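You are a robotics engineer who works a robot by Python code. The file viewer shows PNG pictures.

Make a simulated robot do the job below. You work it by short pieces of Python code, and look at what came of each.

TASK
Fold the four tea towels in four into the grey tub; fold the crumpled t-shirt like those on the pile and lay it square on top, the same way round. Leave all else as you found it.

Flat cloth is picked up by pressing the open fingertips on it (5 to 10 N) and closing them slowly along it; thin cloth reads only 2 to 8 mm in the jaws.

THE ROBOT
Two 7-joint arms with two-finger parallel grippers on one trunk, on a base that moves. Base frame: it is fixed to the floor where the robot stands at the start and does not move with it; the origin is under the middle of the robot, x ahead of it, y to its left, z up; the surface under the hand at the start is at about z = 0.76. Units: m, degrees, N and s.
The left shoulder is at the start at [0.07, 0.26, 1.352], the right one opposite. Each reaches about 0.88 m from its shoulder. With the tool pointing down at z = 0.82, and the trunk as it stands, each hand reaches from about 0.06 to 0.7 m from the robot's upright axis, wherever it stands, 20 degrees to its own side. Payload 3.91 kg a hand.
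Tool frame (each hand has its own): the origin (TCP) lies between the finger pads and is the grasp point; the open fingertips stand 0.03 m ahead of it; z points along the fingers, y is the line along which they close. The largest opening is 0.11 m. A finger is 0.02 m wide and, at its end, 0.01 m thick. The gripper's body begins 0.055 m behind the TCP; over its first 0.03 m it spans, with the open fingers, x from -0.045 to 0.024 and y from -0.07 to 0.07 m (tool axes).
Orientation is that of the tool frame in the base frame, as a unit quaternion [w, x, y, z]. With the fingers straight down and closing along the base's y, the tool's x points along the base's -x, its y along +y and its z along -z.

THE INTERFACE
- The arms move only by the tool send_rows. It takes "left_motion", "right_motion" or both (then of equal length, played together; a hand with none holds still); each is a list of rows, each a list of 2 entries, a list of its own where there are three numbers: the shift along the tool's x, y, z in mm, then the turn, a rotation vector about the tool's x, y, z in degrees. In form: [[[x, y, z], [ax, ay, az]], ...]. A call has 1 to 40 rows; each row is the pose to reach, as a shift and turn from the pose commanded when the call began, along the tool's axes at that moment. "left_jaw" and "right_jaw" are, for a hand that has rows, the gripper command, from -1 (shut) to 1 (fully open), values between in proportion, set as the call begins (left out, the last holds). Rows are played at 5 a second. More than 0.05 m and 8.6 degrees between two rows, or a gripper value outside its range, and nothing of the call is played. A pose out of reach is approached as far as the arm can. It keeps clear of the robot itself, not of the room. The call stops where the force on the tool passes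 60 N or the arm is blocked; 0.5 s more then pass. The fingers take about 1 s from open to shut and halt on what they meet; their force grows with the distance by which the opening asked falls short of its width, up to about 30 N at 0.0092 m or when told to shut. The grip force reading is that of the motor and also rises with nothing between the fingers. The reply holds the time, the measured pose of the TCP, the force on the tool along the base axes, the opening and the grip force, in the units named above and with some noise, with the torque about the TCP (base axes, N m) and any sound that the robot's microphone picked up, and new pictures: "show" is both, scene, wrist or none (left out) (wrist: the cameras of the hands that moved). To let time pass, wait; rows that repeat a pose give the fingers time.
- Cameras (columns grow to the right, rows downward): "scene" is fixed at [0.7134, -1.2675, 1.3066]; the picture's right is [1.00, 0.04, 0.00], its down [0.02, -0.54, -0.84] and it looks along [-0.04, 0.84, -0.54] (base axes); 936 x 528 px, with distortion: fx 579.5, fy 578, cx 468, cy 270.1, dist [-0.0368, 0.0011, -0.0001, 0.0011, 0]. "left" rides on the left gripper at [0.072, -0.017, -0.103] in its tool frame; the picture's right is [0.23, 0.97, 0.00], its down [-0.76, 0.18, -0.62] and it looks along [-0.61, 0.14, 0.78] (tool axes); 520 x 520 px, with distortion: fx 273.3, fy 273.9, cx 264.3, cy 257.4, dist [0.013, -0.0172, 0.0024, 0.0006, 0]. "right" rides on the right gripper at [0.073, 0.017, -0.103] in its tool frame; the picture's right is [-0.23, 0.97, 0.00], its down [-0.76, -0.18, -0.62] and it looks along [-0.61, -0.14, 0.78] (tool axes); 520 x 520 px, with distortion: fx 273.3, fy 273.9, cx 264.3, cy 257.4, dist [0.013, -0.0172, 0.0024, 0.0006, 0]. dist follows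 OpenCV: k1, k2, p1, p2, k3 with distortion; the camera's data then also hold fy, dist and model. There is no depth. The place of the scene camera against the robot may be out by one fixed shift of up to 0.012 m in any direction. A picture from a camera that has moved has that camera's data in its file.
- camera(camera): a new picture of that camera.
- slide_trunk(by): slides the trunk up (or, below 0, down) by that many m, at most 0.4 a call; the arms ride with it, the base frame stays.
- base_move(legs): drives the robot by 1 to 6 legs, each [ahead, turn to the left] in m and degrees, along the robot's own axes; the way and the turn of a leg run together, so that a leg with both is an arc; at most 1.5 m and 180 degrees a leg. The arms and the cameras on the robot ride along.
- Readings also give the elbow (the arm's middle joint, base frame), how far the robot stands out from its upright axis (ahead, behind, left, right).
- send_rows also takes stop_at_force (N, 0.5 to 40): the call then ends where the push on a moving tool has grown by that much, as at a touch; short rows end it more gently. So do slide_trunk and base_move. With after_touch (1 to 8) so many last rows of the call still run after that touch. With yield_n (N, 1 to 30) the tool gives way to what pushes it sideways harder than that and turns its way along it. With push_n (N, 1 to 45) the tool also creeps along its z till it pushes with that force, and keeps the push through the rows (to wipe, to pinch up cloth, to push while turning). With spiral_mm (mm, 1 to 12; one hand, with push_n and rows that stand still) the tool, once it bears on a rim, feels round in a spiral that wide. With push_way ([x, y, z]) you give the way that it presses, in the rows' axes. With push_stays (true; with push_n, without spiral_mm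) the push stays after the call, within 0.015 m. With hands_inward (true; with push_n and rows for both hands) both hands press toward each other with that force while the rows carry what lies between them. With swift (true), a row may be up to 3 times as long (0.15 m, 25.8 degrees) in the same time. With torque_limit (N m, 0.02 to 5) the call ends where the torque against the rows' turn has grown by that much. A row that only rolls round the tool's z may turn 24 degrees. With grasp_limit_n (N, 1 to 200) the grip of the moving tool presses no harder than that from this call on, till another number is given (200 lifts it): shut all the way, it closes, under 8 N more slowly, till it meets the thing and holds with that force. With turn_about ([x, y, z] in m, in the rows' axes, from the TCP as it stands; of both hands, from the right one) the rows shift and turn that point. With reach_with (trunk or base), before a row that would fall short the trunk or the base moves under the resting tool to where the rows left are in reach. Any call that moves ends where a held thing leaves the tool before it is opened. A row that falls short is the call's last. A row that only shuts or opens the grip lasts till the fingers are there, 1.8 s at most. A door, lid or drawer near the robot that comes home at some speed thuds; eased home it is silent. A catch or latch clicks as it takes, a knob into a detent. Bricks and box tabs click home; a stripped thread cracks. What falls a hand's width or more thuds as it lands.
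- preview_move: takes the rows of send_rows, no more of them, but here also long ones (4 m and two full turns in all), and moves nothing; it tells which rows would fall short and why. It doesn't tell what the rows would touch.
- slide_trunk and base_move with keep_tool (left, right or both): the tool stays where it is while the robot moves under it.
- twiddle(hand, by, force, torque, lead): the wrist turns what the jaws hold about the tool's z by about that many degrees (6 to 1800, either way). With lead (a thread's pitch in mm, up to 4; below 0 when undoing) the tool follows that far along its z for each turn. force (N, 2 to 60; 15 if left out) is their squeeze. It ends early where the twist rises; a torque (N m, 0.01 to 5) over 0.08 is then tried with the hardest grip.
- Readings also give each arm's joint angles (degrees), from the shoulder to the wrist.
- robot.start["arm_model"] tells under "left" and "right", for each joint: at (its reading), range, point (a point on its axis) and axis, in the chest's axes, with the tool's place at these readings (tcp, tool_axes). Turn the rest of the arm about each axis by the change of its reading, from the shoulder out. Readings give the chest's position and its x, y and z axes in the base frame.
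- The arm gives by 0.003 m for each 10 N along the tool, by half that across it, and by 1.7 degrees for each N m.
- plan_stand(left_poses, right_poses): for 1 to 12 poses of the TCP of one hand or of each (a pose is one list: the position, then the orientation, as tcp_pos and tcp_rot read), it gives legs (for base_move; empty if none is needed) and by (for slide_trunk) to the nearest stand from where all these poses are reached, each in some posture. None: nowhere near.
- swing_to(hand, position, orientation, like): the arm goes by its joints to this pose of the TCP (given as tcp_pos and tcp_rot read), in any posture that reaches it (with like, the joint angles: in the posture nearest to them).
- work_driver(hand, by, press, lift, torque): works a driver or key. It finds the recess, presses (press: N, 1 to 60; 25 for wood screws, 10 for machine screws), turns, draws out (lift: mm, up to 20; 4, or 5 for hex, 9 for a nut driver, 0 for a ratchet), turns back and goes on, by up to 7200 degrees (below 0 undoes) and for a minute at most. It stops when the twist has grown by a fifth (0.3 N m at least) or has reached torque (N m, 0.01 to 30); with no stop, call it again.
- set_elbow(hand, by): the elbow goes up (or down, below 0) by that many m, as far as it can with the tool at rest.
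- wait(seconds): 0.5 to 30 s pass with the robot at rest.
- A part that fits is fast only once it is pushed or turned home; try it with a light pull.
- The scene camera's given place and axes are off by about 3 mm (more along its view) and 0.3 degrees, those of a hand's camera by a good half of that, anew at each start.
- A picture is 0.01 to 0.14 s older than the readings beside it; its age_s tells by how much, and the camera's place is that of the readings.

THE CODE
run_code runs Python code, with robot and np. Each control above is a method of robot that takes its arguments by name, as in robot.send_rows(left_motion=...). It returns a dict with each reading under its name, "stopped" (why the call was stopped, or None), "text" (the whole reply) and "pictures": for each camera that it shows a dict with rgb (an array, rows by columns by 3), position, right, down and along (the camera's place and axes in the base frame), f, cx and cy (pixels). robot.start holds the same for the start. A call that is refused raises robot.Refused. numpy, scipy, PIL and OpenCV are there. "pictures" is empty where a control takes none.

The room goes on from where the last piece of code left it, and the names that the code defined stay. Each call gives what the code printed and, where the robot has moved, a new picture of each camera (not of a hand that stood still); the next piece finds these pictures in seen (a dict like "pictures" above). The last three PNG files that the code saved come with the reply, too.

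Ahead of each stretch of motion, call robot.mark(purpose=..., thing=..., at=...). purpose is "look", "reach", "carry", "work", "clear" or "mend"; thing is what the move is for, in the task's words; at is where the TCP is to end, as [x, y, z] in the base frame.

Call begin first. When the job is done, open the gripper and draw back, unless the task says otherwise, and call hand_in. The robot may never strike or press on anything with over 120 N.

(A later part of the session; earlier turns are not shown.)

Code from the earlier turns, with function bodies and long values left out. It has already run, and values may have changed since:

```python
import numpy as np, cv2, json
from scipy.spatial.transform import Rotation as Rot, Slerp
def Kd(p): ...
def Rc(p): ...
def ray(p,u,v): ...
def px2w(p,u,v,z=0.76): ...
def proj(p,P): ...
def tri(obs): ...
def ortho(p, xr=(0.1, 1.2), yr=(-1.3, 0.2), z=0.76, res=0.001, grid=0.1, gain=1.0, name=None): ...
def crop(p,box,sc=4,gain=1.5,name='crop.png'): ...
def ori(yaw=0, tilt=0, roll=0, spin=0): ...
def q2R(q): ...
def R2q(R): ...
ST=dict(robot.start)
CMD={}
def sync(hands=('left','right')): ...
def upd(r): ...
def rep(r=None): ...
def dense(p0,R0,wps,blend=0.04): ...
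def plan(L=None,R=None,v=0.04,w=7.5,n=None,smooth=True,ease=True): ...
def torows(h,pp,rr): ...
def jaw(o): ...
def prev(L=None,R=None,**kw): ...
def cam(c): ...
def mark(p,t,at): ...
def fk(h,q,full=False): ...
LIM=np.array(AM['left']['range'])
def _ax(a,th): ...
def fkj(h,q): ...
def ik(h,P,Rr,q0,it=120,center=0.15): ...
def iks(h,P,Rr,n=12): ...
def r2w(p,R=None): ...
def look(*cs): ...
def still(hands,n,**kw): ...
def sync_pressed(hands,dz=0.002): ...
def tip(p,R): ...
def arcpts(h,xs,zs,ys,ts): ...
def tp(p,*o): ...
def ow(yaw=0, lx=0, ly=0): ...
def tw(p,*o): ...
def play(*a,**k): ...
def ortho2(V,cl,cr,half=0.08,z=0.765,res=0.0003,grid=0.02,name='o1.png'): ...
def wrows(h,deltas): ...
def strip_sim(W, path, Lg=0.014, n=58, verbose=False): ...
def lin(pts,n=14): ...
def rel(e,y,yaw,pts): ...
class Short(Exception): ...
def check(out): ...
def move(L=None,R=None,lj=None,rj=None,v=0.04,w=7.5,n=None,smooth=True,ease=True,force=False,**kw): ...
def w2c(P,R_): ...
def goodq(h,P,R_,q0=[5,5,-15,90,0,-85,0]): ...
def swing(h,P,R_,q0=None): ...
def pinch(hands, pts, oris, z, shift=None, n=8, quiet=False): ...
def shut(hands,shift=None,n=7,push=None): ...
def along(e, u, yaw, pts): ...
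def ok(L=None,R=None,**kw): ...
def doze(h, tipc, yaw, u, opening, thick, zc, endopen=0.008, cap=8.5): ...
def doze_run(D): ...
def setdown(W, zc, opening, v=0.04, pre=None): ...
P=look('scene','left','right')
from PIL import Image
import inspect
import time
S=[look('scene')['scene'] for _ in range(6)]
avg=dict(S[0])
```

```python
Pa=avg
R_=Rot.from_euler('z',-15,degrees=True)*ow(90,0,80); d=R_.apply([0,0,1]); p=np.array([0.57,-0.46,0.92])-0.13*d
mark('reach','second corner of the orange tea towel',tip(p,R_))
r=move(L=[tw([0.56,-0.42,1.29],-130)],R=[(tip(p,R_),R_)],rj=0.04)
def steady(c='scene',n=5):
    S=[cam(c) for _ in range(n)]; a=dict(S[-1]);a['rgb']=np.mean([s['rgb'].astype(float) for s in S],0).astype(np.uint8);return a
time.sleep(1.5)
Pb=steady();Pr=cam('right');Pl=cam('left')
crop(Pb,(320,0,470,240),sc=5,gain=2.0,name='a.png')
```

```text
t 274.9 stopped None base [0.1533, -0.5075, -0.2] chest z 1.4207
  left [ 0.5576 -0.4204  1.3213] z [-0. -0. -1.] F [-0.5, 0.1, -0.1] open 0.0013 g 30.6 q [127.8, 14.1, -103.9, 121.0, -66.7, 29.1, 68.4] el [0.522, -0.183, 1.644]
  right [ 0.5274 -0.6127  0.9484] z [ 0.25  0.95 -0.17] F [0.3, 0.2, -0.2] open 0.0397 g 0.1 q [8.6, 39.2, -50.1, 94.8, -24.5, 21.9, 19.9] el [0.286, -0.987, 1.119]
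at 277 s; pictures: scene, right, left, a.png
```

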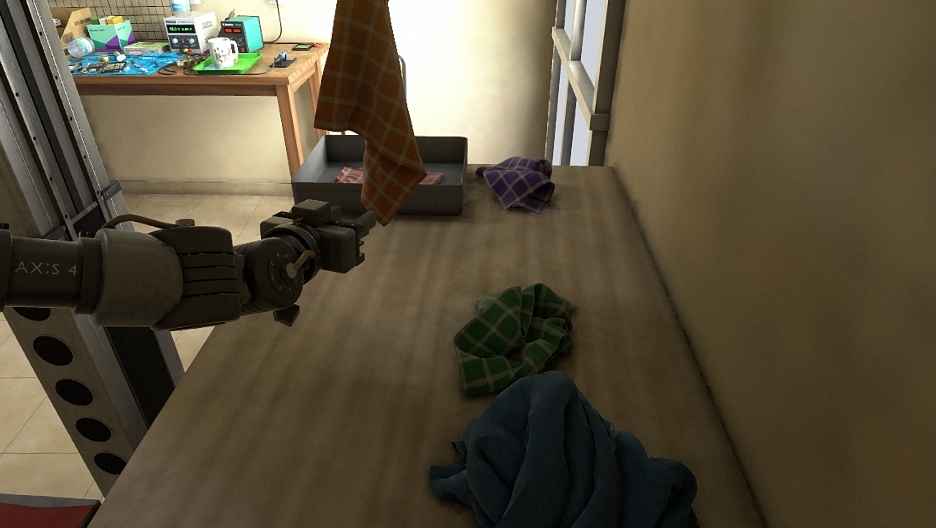

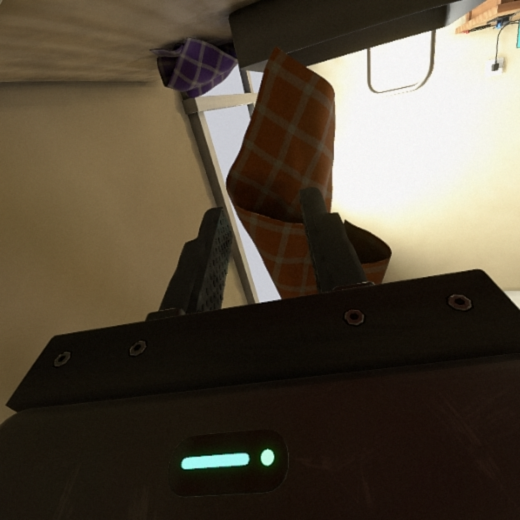

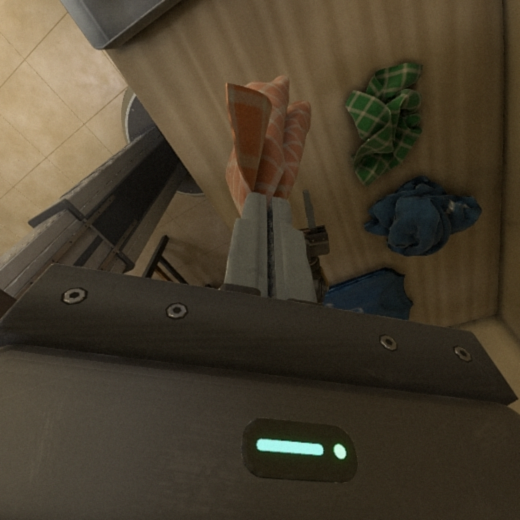

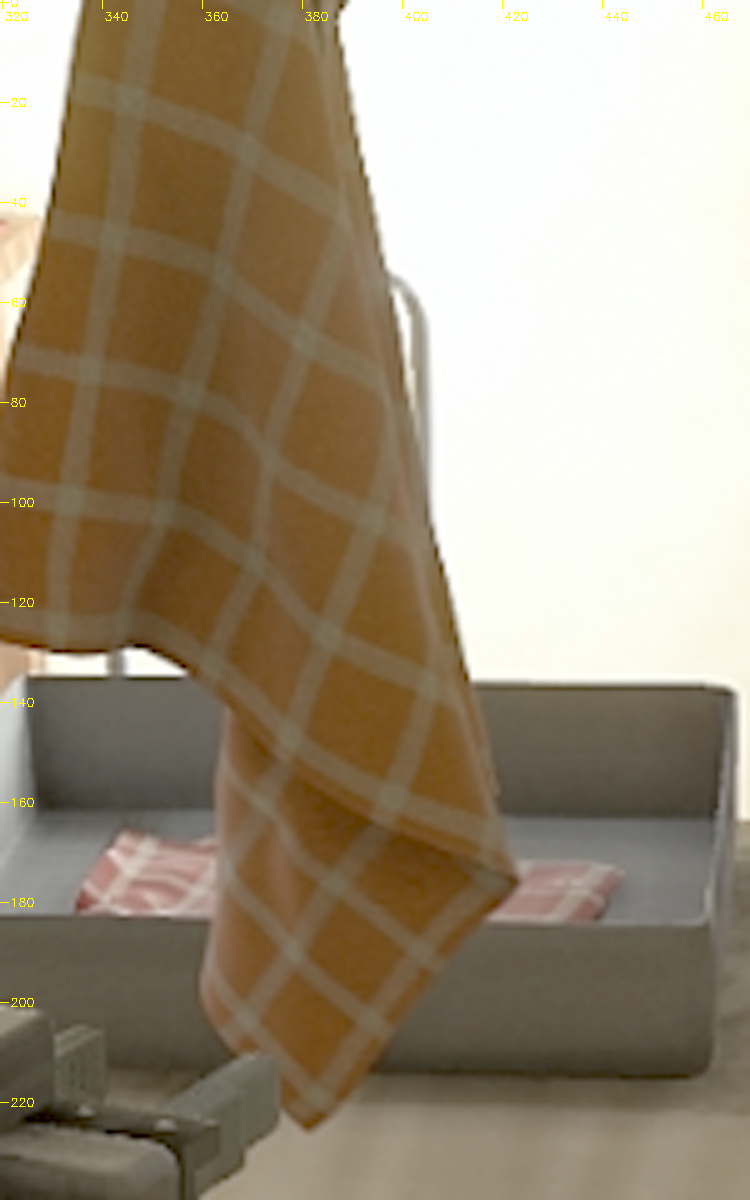

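```python
Pr=steady('right',4)
crop(Pr,(200,30,400,300),sc=4,gain=2.2,name='a.png')
for a,b in (((381.5,226),(274,48)),((423,176),(227,186)),((360,197),(335,93))):
    print(tri([(Pb,*a),(Pr,*b)]))
```

```text
(array([ 0.54223535, -0.45823108,  0.85759151]), [0.0049, 0.0049])
(array([ 0.61268797, -0.46996717,  0.95337946]), [0.002, 0.002])
(array([ 0.50351995, -0.42742216,  0.89654554]), [0.0019, 0.0019])
at 277 s; pictures: a.png
```

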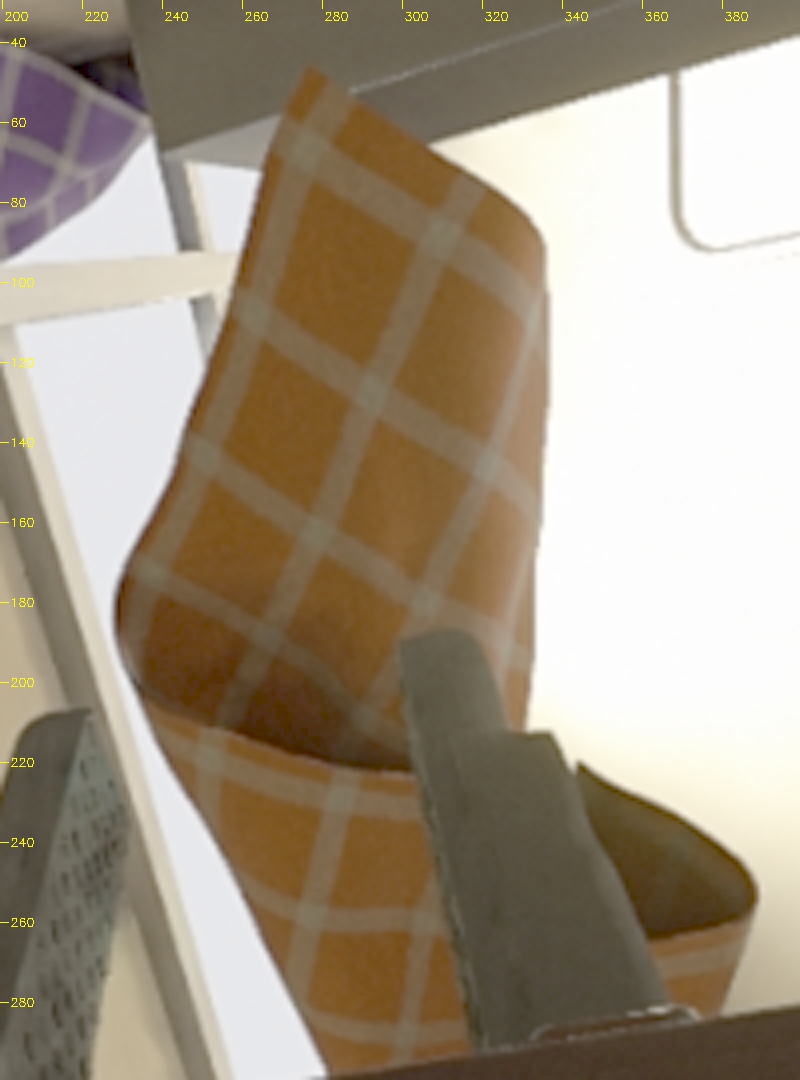

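```python
pairs={'C':((381.5,226),(278,46)),'I00':((382,219),(275,67)),'I10':((394,205),(261,108)),'I20':((406,190),(250,144)),'I01':((367,204),(310,87)),'I11':((378,189),(293,127)),'I21':((386,175),(279,163))}
X={}
for k,(a,b) in pairs.items():
    X[k],e=tri([(Pb,*a),(Pr,*b)]);print(k,X[k].round(4),e)
print(np.linalg.norm(X['I00']-X['I10']),np.linalg.norm(X['I00']-X['I01']),np.linalg.norm(X['I20']-X['I10']))
nrm=np.cross(X['I10']-X['I00'],X['I01']-X['I00']);print(nrm/np.linalg.norm(nrm))
```

```text
C [ 0.5406 -0.4531  0.8556] [0.004, 0.004]
I00 [ 0.5441 -0.4573  0.8698] [0.0051, 0.0051]
I10 [ 0.5642 -0.4552  0.8951] [0.004, 0.004]
I20 [ 0.5837 -0.4536  0.9216] [0.0028, 0.0028]
I01 [ 0.5199 -0.4432  0.8895] [0.0052, 0.0052]
I11 [ 0.5399 -0.4445  0.9171] [0.0049, 0.0049]
I21 [ 0.5566 -0.454   0.945 ] [0.0053, 0.0053]
0.03229643236982434 0.03424413874337366 0.03295905770346764
[-0.28383106 -0.91038026  0.30107758]
at 277 s; pictures: none, as the robot has not moved
```

```python
mark('reach','second corner of the orange tea towel',tip([0.56,-0.42,1.30],ow(-230)))
r=move(L=[tw([0.56,-0.42,1.30],-230)])
time.sleep(2.0)
Pb=steady();Pr=steady('right',3);Pl=cam('left')
crop(Pb,(320,0,470,240),sc=5,gain=2.0,name='a.png');crop(Pr,(180,30,400,320),sc=4,gain=2.2,name='b.png')
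```

```text
t 280.8 stopped None base [0.1533, -0.5075, -0.2] chest z 1.4204
  left [ 0.5582 -0.4204  1.3311] z [ 0.  0. -1.] F [-0.2, 0.2, -0.3] open 0.0013 g 29.7 q [131.4, 13.5, -107.0, 120.5, -63.2, 31.2, -31.4] el [0.508, -0.187, 1.662]
  right [ 0.5274 -0.6129  0.9484] z [ 0.25  0.95 -0.17] F [0.2, 0.2, -0.3] open 0.0397 g 0.0 q [8.5, 39.2, -50.1, 94.9, -24.5, 21.7, 19.9] el [0.286, -0.987, 1.119]
at 284 s; pictures: scene, left, a.png, b.png
```

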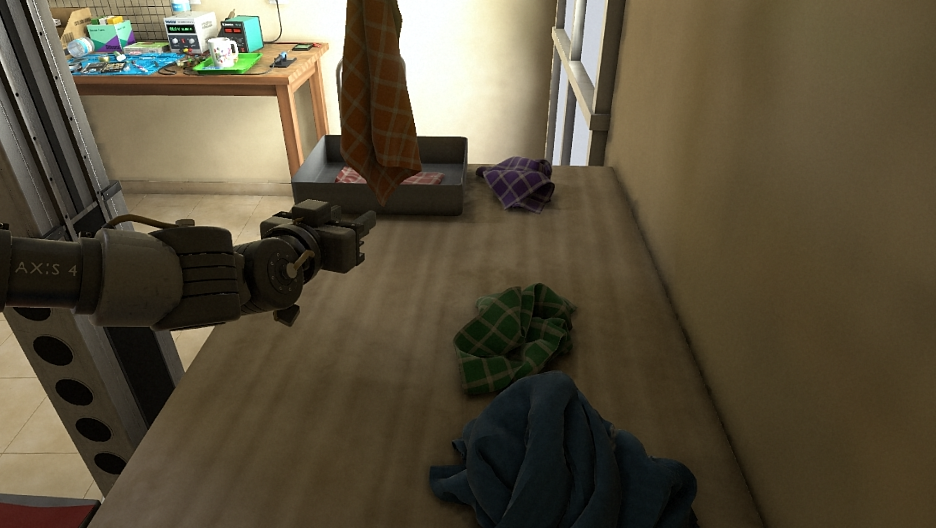

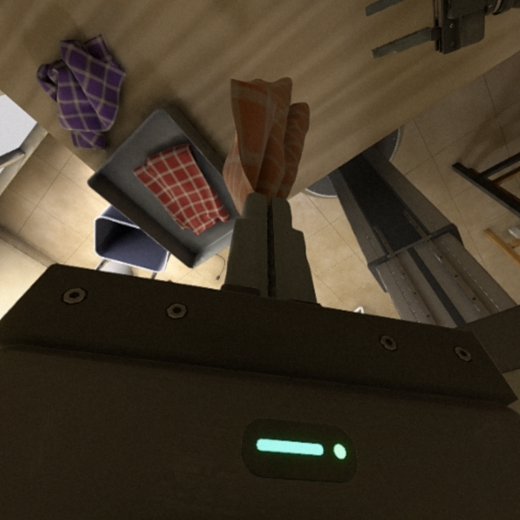

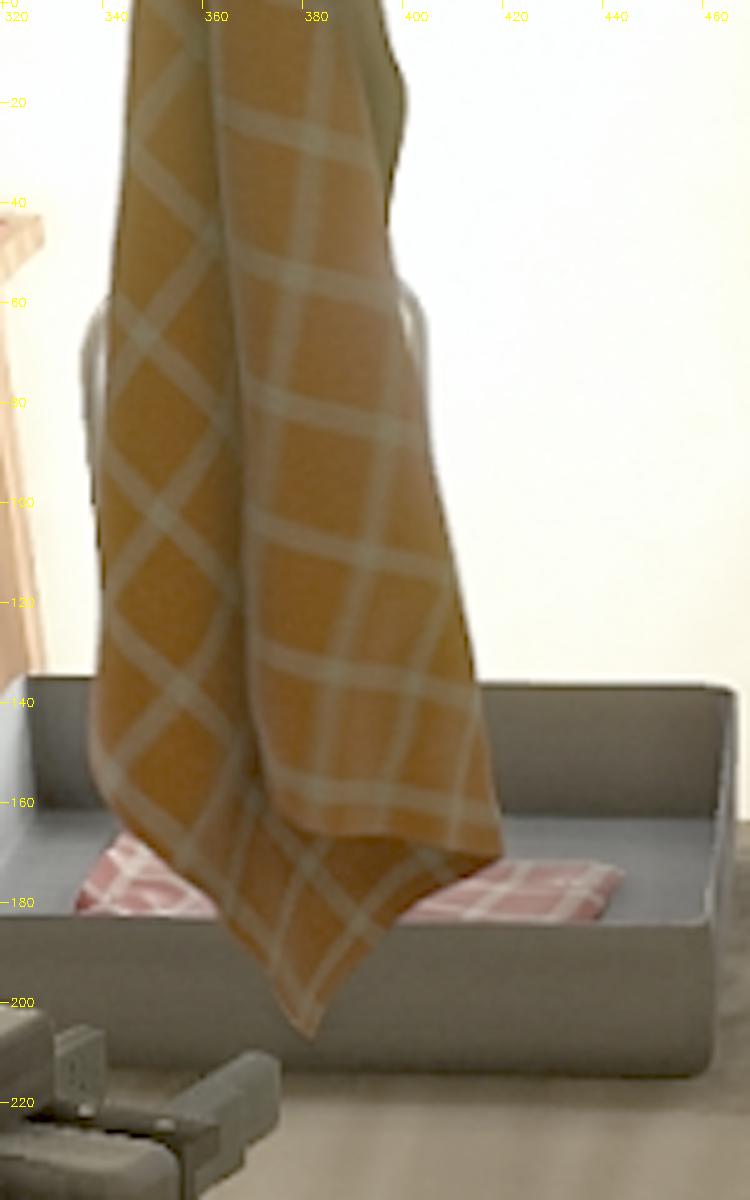

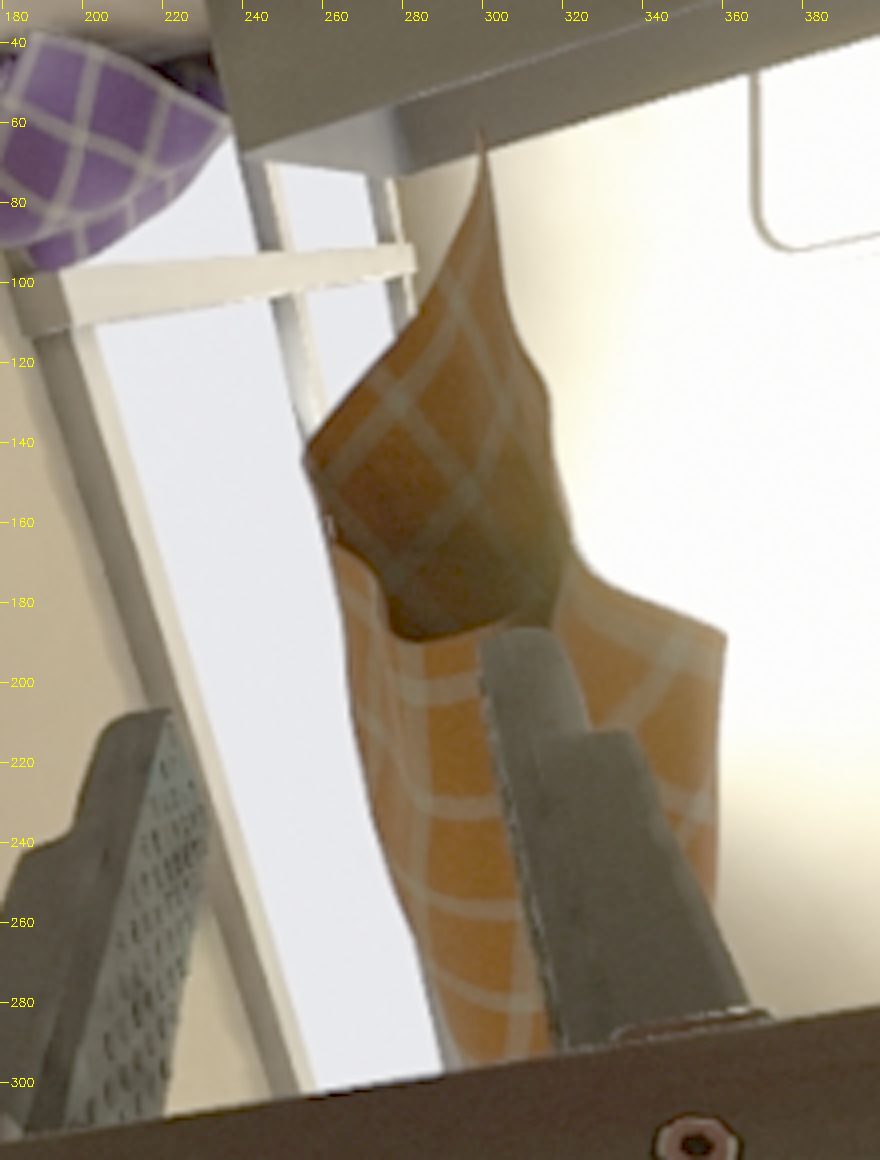

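```python
for k,(a,b) in {'C':((381,207),(300,62)),'I11':((381,172),(279,130)),'fold':((420,170),(256,142))}.items():
    X[k],e=tri([(Pb,*a),(Pr,*b)]);print(k,X[k].round(4),e)
for z in (1.33,1.36,1.39,1.42): print(z,ok(L=[tw([0.56,-0.42,z],-230)])[1][:120])
def hz(az,el,hand='right',roll=0):
    # fingers pointing to azimuth az (deg from +x), el above the level; closing level, camera below
    a,e=np.radians([az,el]);z=np.array([np.cos(a)*np.cos(e),np.sin(a)*np.cos(e),np.sin(e)])
    x=np.array([np.cos(a)*np.sin(e),np.sin(a)*np.sin(e),-np.cos(e)]);y=np.cross(z,x)
    return Rot.from_matrix(np.stack([x,y,z],1))*Rot.from_euler('z',roll,degrees=True)
print((hz(75,-10).inv()*CMD['right'][1]).magnitude())
for el in (0,15,25):
    R_=hz(63,el);print(el,ik('right',*w2c(tip([0.535,-0.39,0.96],R_),R_),ST['right_joint angles'])[:3])
for R_,nm in ((ow(90,60,0),'a'),(ow(90,75,20),'b'),(hz(30,0,roll=90),'c'),(hz(30,0,roll=-90),'d'),(hz(20,-20,roll=-135),'e'),(hz(20,-20,roll=135),'f')):
    q,e,m,el=ik('right',*w2c(tip([0.60,-0.55,1.36],R_),R_),ST['right_joint angles']);print(nm,R_.as_matrix()[:,0].round(2),q.round(0),round(e,4),round(m))
```

```text
C [ 0.5329 -0.4048  0.8656] [0.0042, 0.0042]
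I11 [ 0.5505 -0.4224  0.9269] [0.0171, 0.0171]
fold [ 0.5993 -0.3905  0.9275] [0.0039, 0.0039]
1.33 every row is in reach
1.36 every row is in reach
1.39 every row is in reach
1.42 every row is in reach
2.0770370905276122e-16
0 (array([  5.26466022,  14.16030778, -58.75168174,  88.14452513,
        -4.12453167,  12.12782552,  10.9980336 ]), np.float64(3.180921152953199e-16), np.float64(37.1603077783741))
15 (array([  5.8133785 ,   9.19867602, -58.10320808,  72.71460555,
        -3.00433044,  37.66775506,   8.97731449]), np.float64(2.7157566934858515e-16), np.float64(32.19867601753099))
25 (array([  7.606471  ,   3.88186464, -57.01797962,  59.19786621,
        -3.96246406,  55.52232248,   7.19210811]), np.float64(4.641639918662316e-16), np.float64(26.881864635492885))
a [-0. -1. -0.] [ 126.   -6. -129.  143.   83. -114.  -18.] 0.1673 1
b [ 0.2  -0.95 -0.25] [  46.    5.  -50.  143.  -21. -114.  -16.] 0.0683 1
c [-0.5   0.87 -0.  ] [ 14.  -2. -29. 143.  -5. -78. 100.] 0.1272 1
d [ 0.5  -0.87 -0.  ] [ 22.   8. -30. 143. -24. -79. -49.] 0.1308 1
e [ 0.47 -0.58  0.66] [ 156.  -22. -145.  143.  -83.  -66.  160.] 0.2925 1
f [-0.01  0.75  0.66] [  35.  -11.  -32.  143.  -16. -114.  163.] 0.0624 1
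at 284 s; pictures: scene
```

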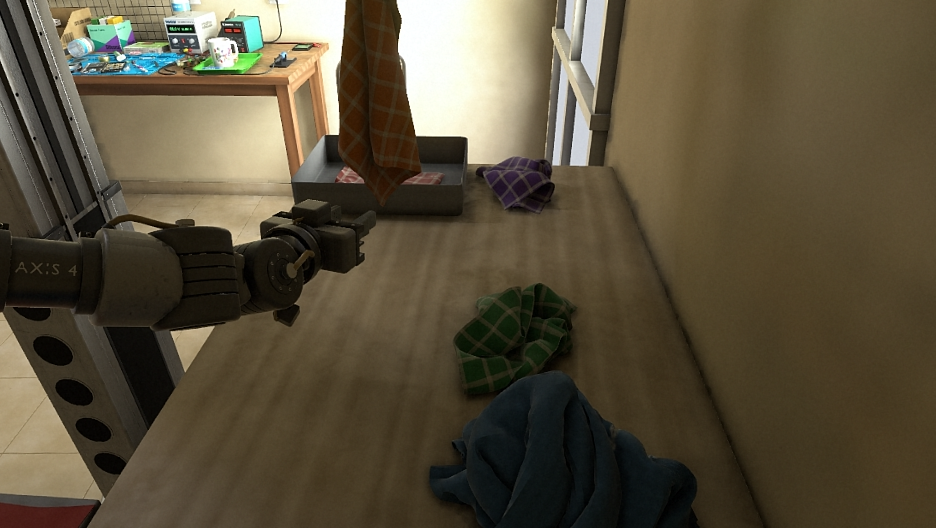

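```python
q0=[6,8,-58,70,-3,40,9]
for p in ([0.62,-0.45,1.36],[0.70,-0.45,1.36],[0.70,-0.55,1.36],[0.76,-0.42,1.36]):
  for az,el in ((50,0),(50,-25),(30,-25),(30,0),(50,20),(30,-45)):
    for roll in (-90,-135):
        R_=hz(az,el,roll=roll)
        q,e,m,_=ik('right',*w2c(tip(p,R_),R_),[25,10,-45,110,0,-30,roll+20])
        if e<0.002 and m>8: print(p,az,el,roll,R_.as_matrix()[:,0].round(2),q.round(0),round(m))
```

```text
[0.62, -0.45, 1.36] 50 20 -90 [ 0.77 -0.64 -0.  ] [ 27.  15. -53. 133.   9. -30. -66.] 11
[0.62, -0.45, 1.36] 50 20 -135 [ 0.39 -0.64  0.66] [  27.   15.  -53.  133.    9.  -30. -111.] 11
[0.7, -0.45, 1.36] 50 0 -90 [ 0.77 -0.64 -0.  ] [ 49.  20. -48. 126. -24. -45. -25.] 18
[0.7, -0.45, 1.36] 50 0 -135 [ 0.54 -0.45  0.71] [ 50.  20. -49. 126. -23. -45. -70.] 18
[0.7, -0.45, 1.36] 50 -25 -90 [ 0.77 -0.64 -0.  ] [ 97.  24. -80. 122. -50. -35.  37.] 22
[0.7, -0.45, 1.36] 50 -25 -135 [ 0.73 -0.23  0.64] [ 97.  24. -80. 122. -50. -35.  -8.] 22
[0.7, -0.45, 1.36] 30 -25 -90 [ 0.5  -0.87 -0.  ] [  54.   -3.  -55.  125.   39. -103.  -88.] 12
[0.7, -0.45, 1.36] 30 -25 -135 [ 0.61 -0.46  0.64] [  51.   -5.  -50.  125.   31. -103. -131.] 12
[0.7, -0.45, 1.36] 30 0 -90 [ 0.5  -0.87 -0.  ] [  40.   -0.  -62.  128.   53.  -65. -104.] 16
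[0.7, -0.45, 1.36] 30 0 -135 [ 0.35 -0.61  0.71] [  44.    2.  -67.  128.   59.  -65. -147.] 16
[0.7, -0.45, 1.36] 50 20 -90 [ 0.77 -0.64 -0.  ] [ 35.  16. -50. 119.   5. -21. -55.] 25
[0.7, -0.45, 1.36] 50 20 -135 [ 0.39 -0.64  0.66] [ 37.  18. -54. 119.   8. -21. -99.] 25
[0.7, -0.55, 1.36] 50 0 -90 [ 0.77 -0.64 -0.  ] [ 46.  35. -39. 131. -30. -33. -16.] 13
[0.7, -0.55, 1.36] 50 0 -135 [ 0.54 -0.45  0.71] [ 46.  35. -39. 131. -29. -33. -61.] 13
[0.7, -0.55, 1.36] 50 -25 -90 [ 0.77 -0.64 -0.  ] [ 92.  40. -74. 128. -48. -26.  29.] 16
[0.7, -0.55, 1.36] 50 -25 -135 [ 0.73 -0.23  0.64] [ 92.  40. -74. 128. -48. -26. -16.] 16
[0.7, -0.55, 1.36] 30 -25 -90 [ 0.5  -0.87 -0.  ] [ 117.   25. -100.  135.  -60.  -46.   76.] 9
[0.7, -0.55, 1.36] 30 -25 -135 [ 0.61 -0.46  0.64] [ 117.   25. -100.  135.  -60.  -46.   31.] 9
[0.7, -0.55, 1.36] 50 20 -90 [ 0.77 -0.64 -0.  ] [ 28.  27. -35. 125.  -7. -15. -45.] 19
[0.7, -0.55, 1.36] 50 20 -135 [ 0.39 -0.64  0.66] [ 29.  28. -37. 125.  -5. -15. -89.] 19
[0.7, -0.55, 1.36] 30 -45 -90 [ 0.5  -0.87 -0.  ] [124.  22. -99. 123. -62. -15.  73.] 21
[0.7, -0.55, 1.36] 30 -45 -135 [ 0.79 -0.36  0.5 ] [124.  22. -99. 123. -62. -15.  28.] 21
[0.76, -0.42, 1.36] 50 0 -90 [ 0.77 -0.64 -0.  ] [ 54.  16. -51. 112. -20. -37. -29.] 32
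[0.76, -0.42, 1.36] 50 0 -135 [ 0.54 -0.45  0.71] [ 55.  16. -52. 112. -18. -37. -73.] 32
[0.76, -0.42, 1.36] 50 -25 -90 [ 0.77 -0.64 -0.  ] [ 91.  19. -74. 106. -48. -31.  23.] 36
[0.76, -0.42, 1.36] 50 -25 -135 [ 0.73 -0.23  0.64] [ 91.  19. -74. 106. -48. -31. -22.] 36
[0.76, -0.42, 1.36] 30 0 -90 [ 0.5  -0.87 -0.  ] [ 54.   8. -68. 114.  31. -61. -64.] 30
[0.76, -0.42, 1.36] 30 0 -135 [ 0.35 -0.61  0.71] [ 63.  11. -79. 114.  35. -63. -99.] 30
[0.76, -0.42, 1.36] 50 20 -90 [ 0.77 -0.64 -0.  ] [ 43.  13. -54. 106.   6. -15. -51.] 36
[0.76, -0.42, 1.36] 50 20 -135 [ 0.39 -0.64  0.66] [ 46.  15. -59. 105.  11. -16. -94.] 38
at 284 s; pictures: none, as the robot has not moved
```

```python
def onray(p,u,v,X0):
    r=ray(p,u,v);o=np.array(p['position']);return o+r*((X0-o)@r)
C=onray(Pr,300,62,X['C']);print(C)
G=C+[0,0,0.11+0.022]
R_=hz(63,20);d=R_.apply([0,0,1])
mark('reach','lowest corner of the orange tea towel',tip(G+0.015*d,R_))
r=move(L=[tw([0.56,-0.42,1.41],-230)],R=[(tip(G-0.075*d,R_),R_)],rj=0.045,v=0.03)
time.sleep(1.5)
Pb=steady();Pr=steady('right',3)
crop(Pb,(300,0,450,240),sc=5,gain=2.0,name='a.png');crop(Pr,(160,60,400,320),sc=4,gain=2.2,name='b.png')
print(proj(Pr,C+[0,0,0.11]),proj(Pb,C+[0,0,0.11]))
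```

```text
[ 0.53586705 -0.40562642  0.86275952]
t 285.9 stopped None base [0.1533, -0.5075, -0.2] chest z 1.4197
  left [ 0.5578 -0.4211  1.441 ] z [ 0.  0. -1.] F [-0.3, 0.2, -0.3] open 0.0013 g 30.3 q [143.6, 13.5, -105.4, 110.0, -68.7, 48.1, -41.6] el [0.45, -0.187, 1.717]
  right [ 0.4894 -0.4938  0.9601] z [0.43 0.84 0.34] F [0.5, 0.2, -0.4] open 0.0448 g 0.1 q [-1.2, 17.3, -50.7, 79.9, -9.7, 45.8, 5.9] el [0.233, -0.856, 1.051]
[[256.98572619 136.34259673]] [[379.34047068 148.29972339]]
at 286 s; pictures: scene, right, left, a.png, b.png
```

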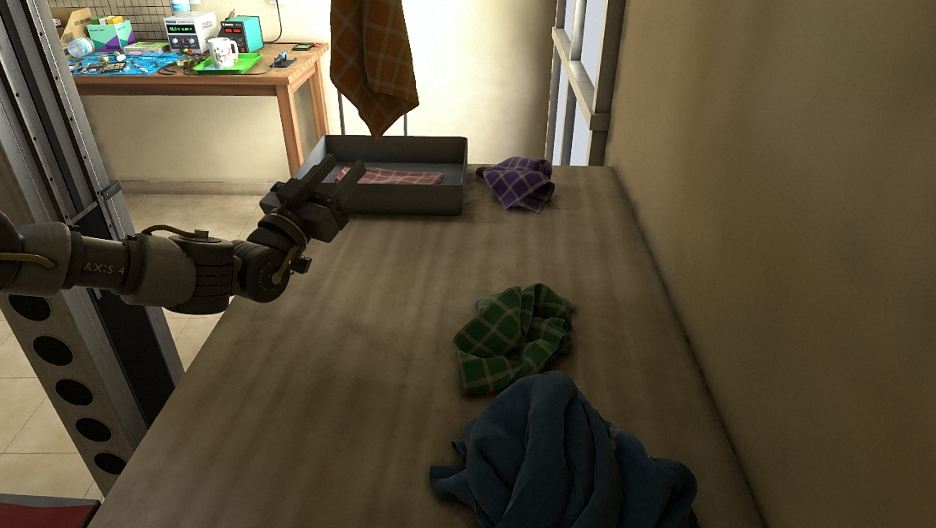

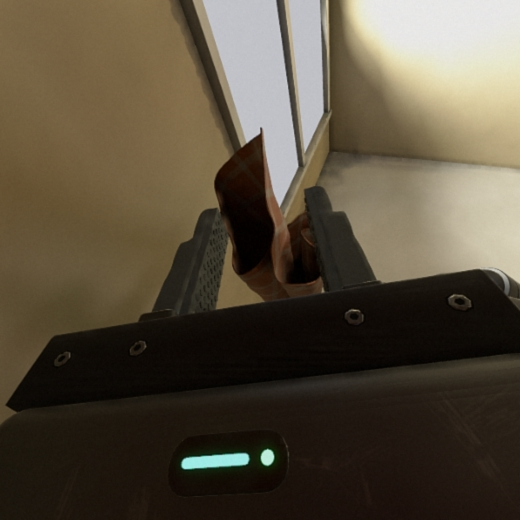

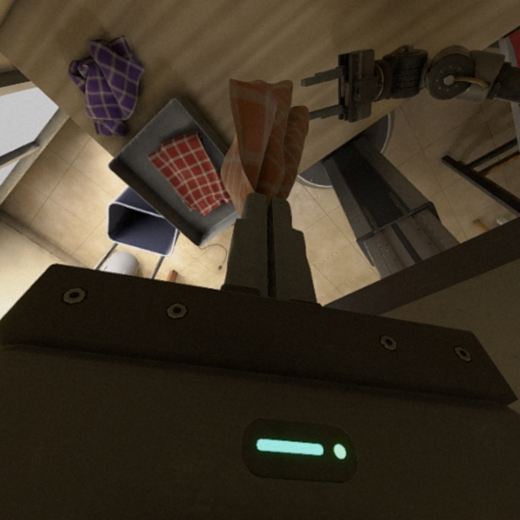

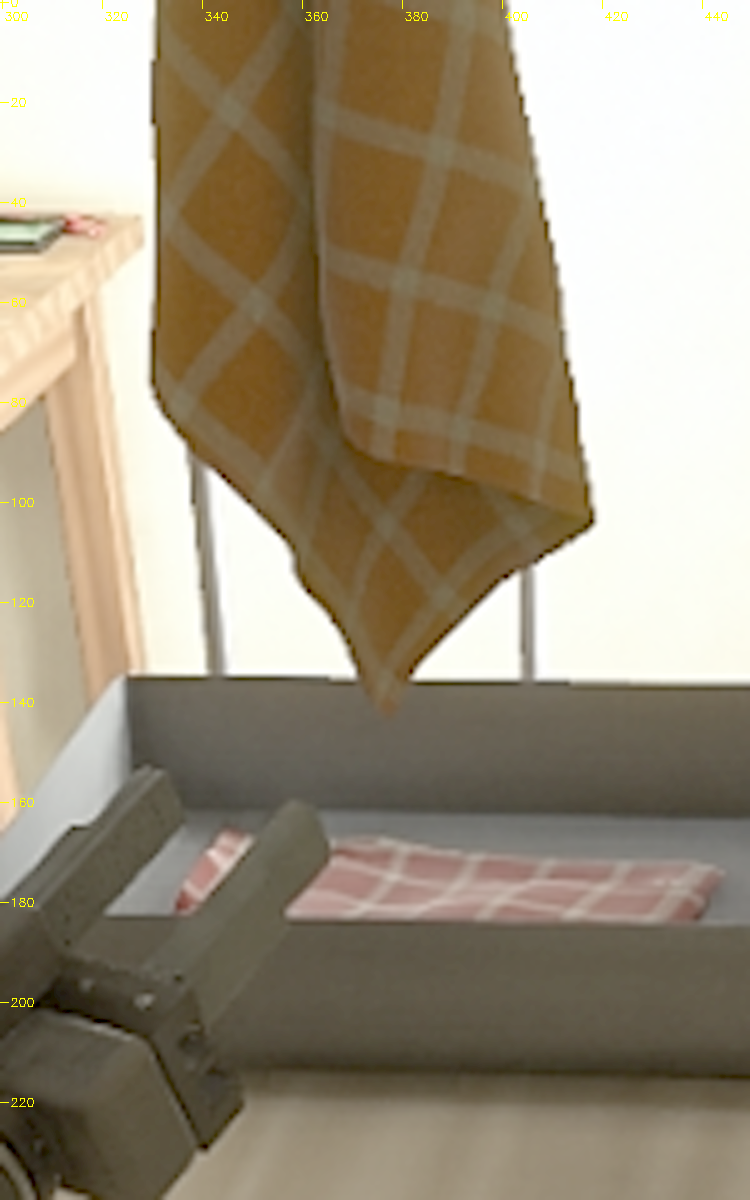

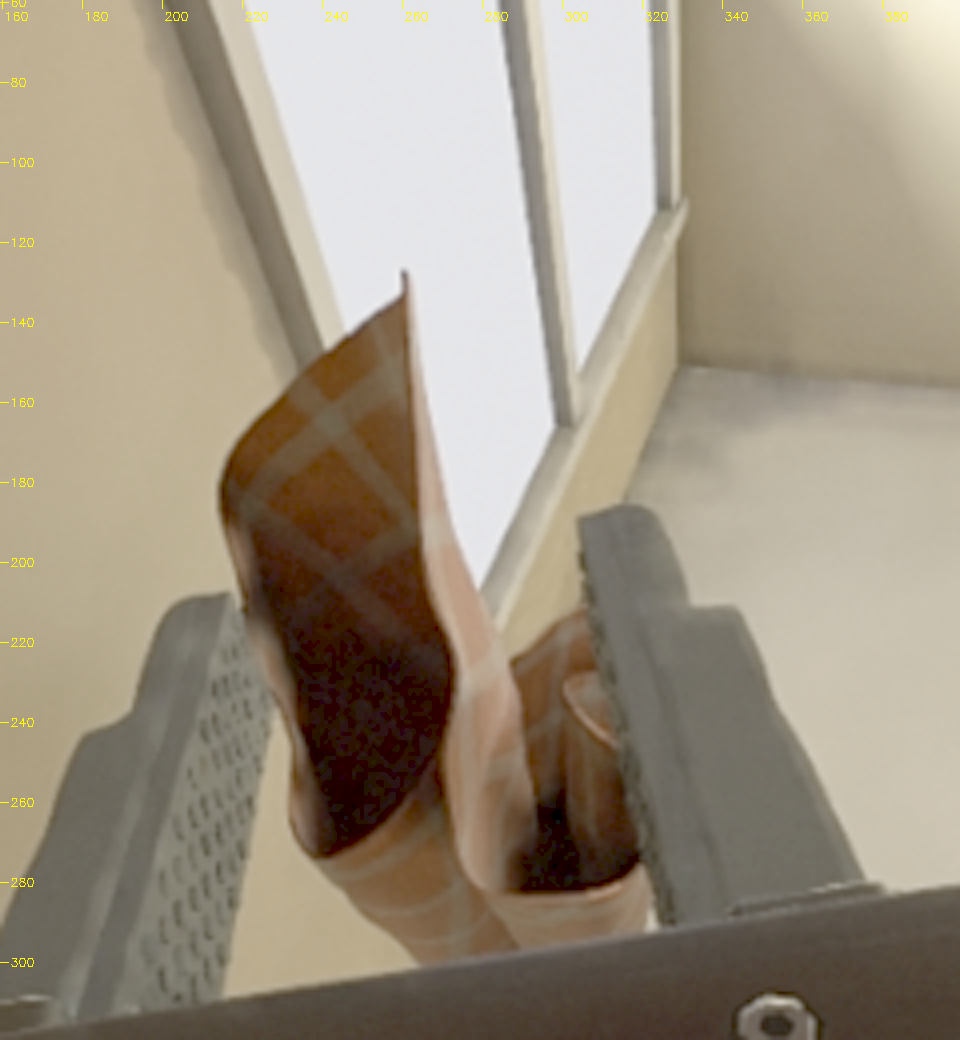

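```python
X0,e=tri([(Pb,377,143),(Pr,260.5,127)]);C=onray(Pr,260.5,127,X0);print(X0,e,C)
G=C+[0,0,0.022]
mark('reach','lowest corner of the orange tea towel',tip(G+0.016*d,R_))
r=move(R=[(tip(G+0.016*d,R_),R_)],v=0.02,quiet=True)
r=still(('right',),3,right_jaw=-1);rep(r)
Pb=steady();Pr=steady('right',3)
crop(Pb,(300,40,450,220),sc=5,gain=2.0,name='a.png');crop(Pr,(160,100,400,320),sc=4,gain=2.2,name='b.png')
```

```text
[ 0.53401719 -0.39545049  0.97506932] [0.0041, 0.0041] [ 0.5373391  -0.3956634   0.97266099]
t 289.1 stopped None base [0.1533, -0.5075, -0.2] chest z 1.4197
  left [ 0.5577 -0.4209  1.4408] z [ 0.  0. -1.] F [-0.3, 0.3, -0.4] open 0.0013 g 29.9 q [143.6, 13.5, -105.4, 110.1, -68.7, 48.0, -41.5] el [0.45, -0.187, 1.717]
  right [ 0.5301 -0.4076  0.991 ] z [0.43 0.84 0.34] F [0.5, 0.2, -0.6] open 0.0021 g 29.8 q [4.4, 7.3, -52.0, 76.6, -9.6, 37.6, 5.3] el [0.269, -0.791, 1.044]
at 289 s; pictures: scene, right, a.png, b.png
```

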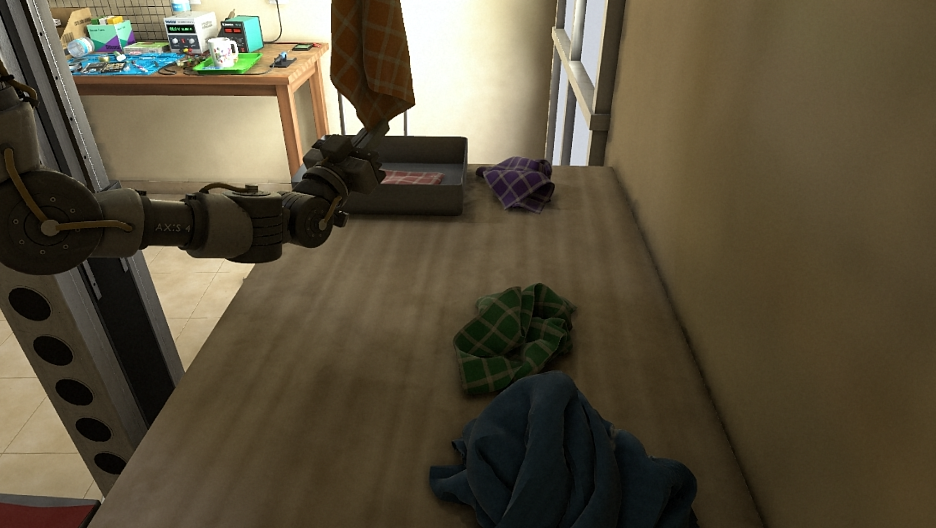

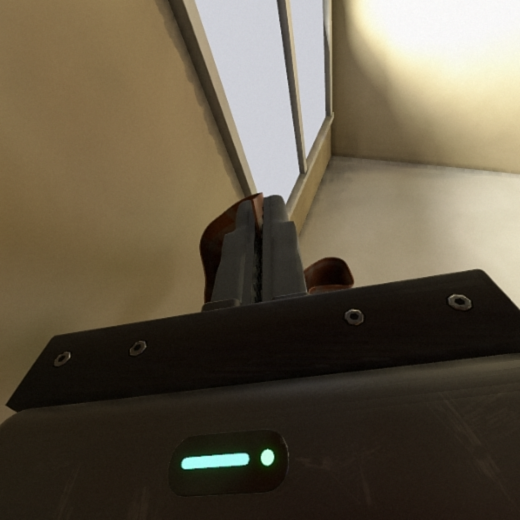

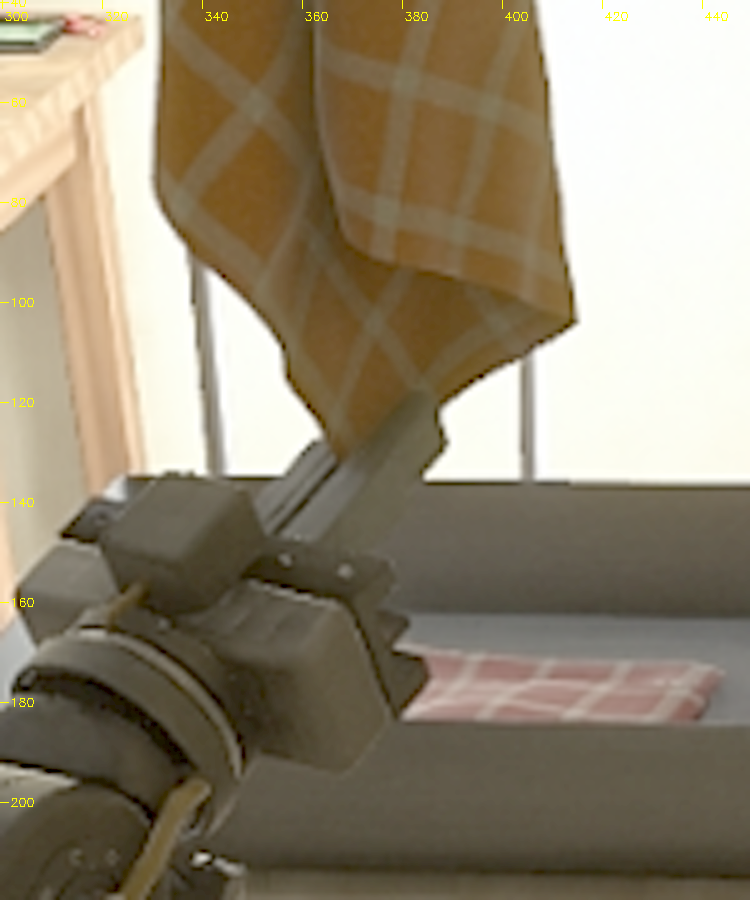

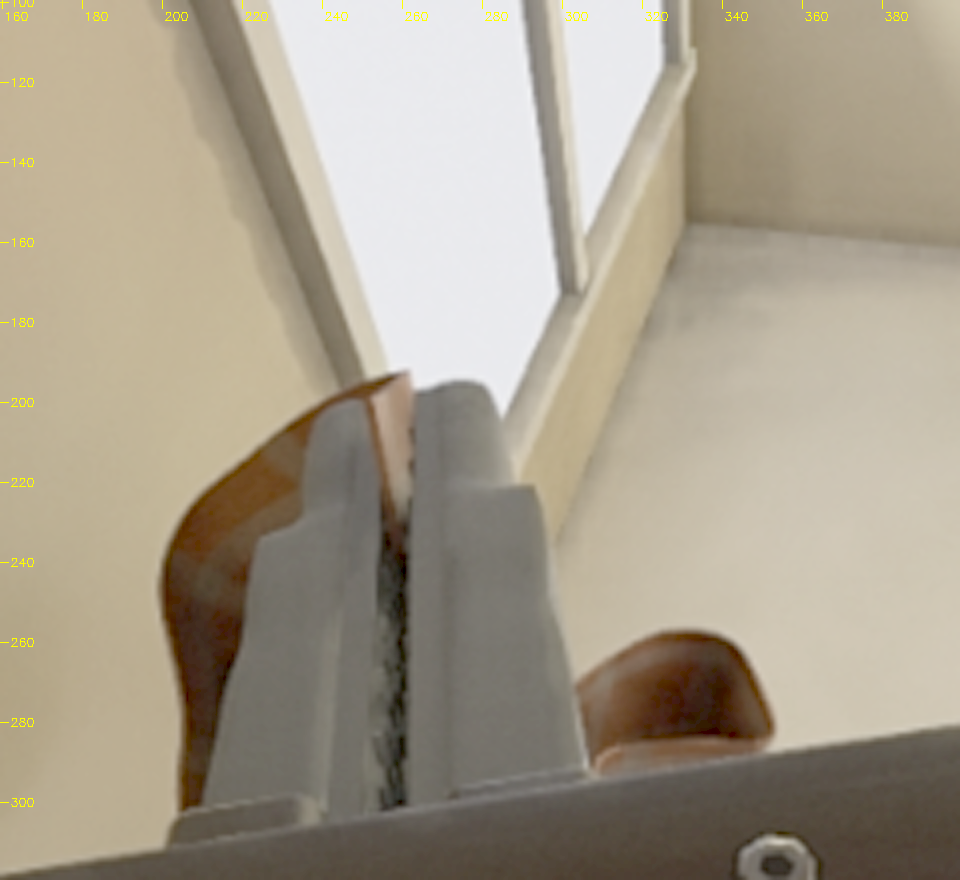

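```python
def tp(p,R_): return (tip(p,R_),R_)
Rw=[tp([0.62,-0.45,1.13],hz(58,20,roll=-50)),tp([0.70,-0.48,1.38],hz(50,20,roll=-150))]
Lw=[tw([0.51,-0.32,1.32],-185,5,-8),tw([0.56,-0.33,1.10],-110,15,-25)]
print(ok(L=Lw,R=Rw))
mark('carry','orange tea towel, handed over to the right hand',Rw[-1][0])
r=move(L=Lw,R=Rw)
r=still(('left',),3,left_jaw=jaw(0.045))
Lw=[tp([0.56,-0.31,0.99],hz(-50,-15))]
print(ok(L=Lw))
```

```text
(False, 'left hand would fall short: row 11, 12, 13, 14, 15, 16, 17, 18, 19 (row 11: joint 3, 4 at its end (1 is at the shoulder); short by 0.007 m and 3.0 degrees; another posture of the arm reaches the last pose; with reach_with the robot looks for a place from which the rows are in reach)')
Traceback (most recent call last):
  File "code114", line 6, in <module>
    r=move(L=Lw,R=Rw)
  File "code49", line 13, in move
    if 'every row is in reach' not in t: raise Short(t)
                                         ^^^^^^^^^^^^^^
Short: left hand would fall short: row 11, 12, 13, 14, 15, 16, 17, 18, 19 (row 11: joint 3, 4 at its end (1 is at the shoulder); short by 0.007 m and 3.0 degrees; another posture of the arm reaches the last pose; with reach_with the robot looks for a place from which the rows are in reach)
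at 289 s; pictures: scene
```

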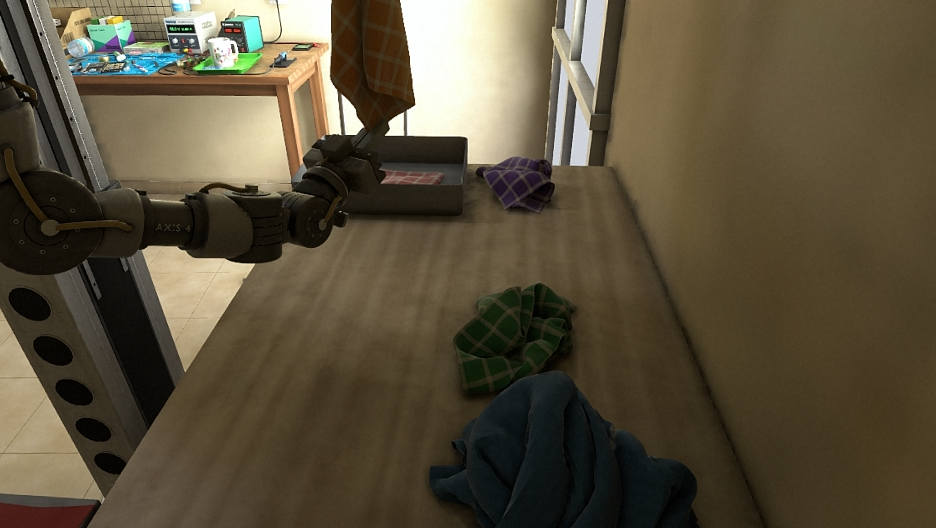

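```python
for Lw in ([tw([0.58,-0.33,1.30],-185,0,-15),tw([0.60,-0.33,1.08],-110,5,-35)],
           [tw([0.58,-0.30,1.30],-185,0,-20),tw([0.60,-0.31,1.08],-110,10,-45)],
           [tw([0.60,-0.33,1.30],-185,0,-10),tw([0.62,-0.31,1.08],-110,5,-25)]):
    print(ok(L=Lw,R=Rw)); print('  ',ok(L=Lw+[tp([0.56,-0.31,0.97],hz(-55,-15))]))
```

```text
(True, 'every row is in reach')
   (True, 'every row is in reach')
(True, 'every row is in reach')
   (True, 'every row is in reach')
(True, 'every row is in reach')
   (True, 'every row is in reach')
at 289 s; pictures: scene
```

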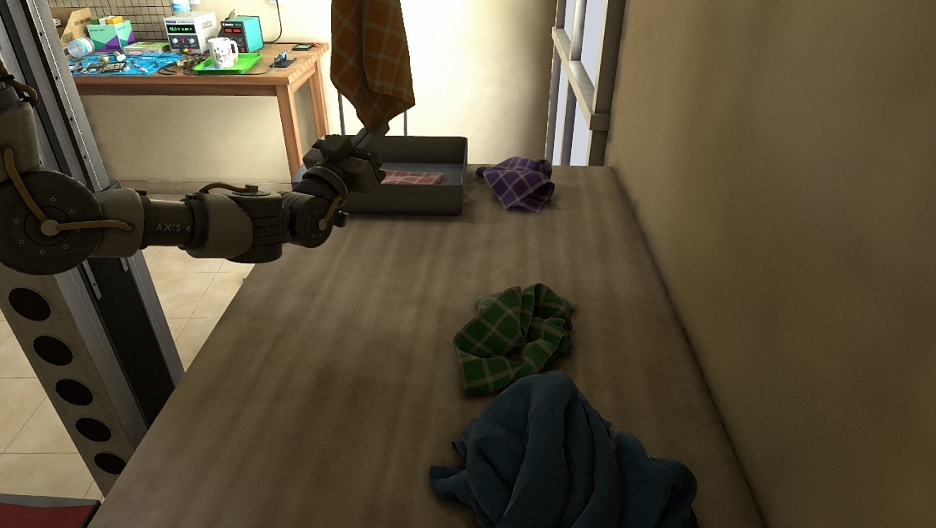

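```python
Lw=[tw([0.58,-0.33,1.30],-185,0,-15),tw([0.61,-0.35,1.08],-110,5,-35)]
mark('carry','orange tea towel, handed over to the right hand',Rw[-1][0])
r=move(L=Lw,R=Rw,quiet=True)
r=still(('left',),2,left_jaw=jaw(0.045))
W_=tp([0.61,-0.34,0.96],hz(-55,-10))
mark('reach','next corner of the orange tea towel',W_[0])
r=move(L=[W_])
time.sleep(2.5)
Pb=steady();Pl=steady('left',3)
crop(Pb,(380,0,560,260),sc=4,gain=2.0,name='a.png');crop(Pl,(100,0,440,330),sc=3,gain=2.0,name='b.png')
```

```text
t 298.2 stopped None base [0.1533, -0.5075, -0.2] chest z 1.4205
  left [ 0.5913 -0.3155  0.9659] z [ 0.56 -0.81 -0.17] F [2.5, 0.4, 2.0] open 0.0445 g 0.1 q [36.2, 50.5, -104.2, 95.8, 35.1, 14.1, 48.7] el [0.371, 0.027, 1.203]
  right [ 0.6793 -0.5027  1.3711] z [0.61 0.72 0.34] F [0.3, 0.2, -1.1] open 0.0021 g 30.2 q [38.7, 22.5, -51.4, 123.9, 6.0, -23.8, -109.1] el [0.46, -0.889, 1.152]
at 300 s; pictures: scene, right, left, a.png, b.png
```

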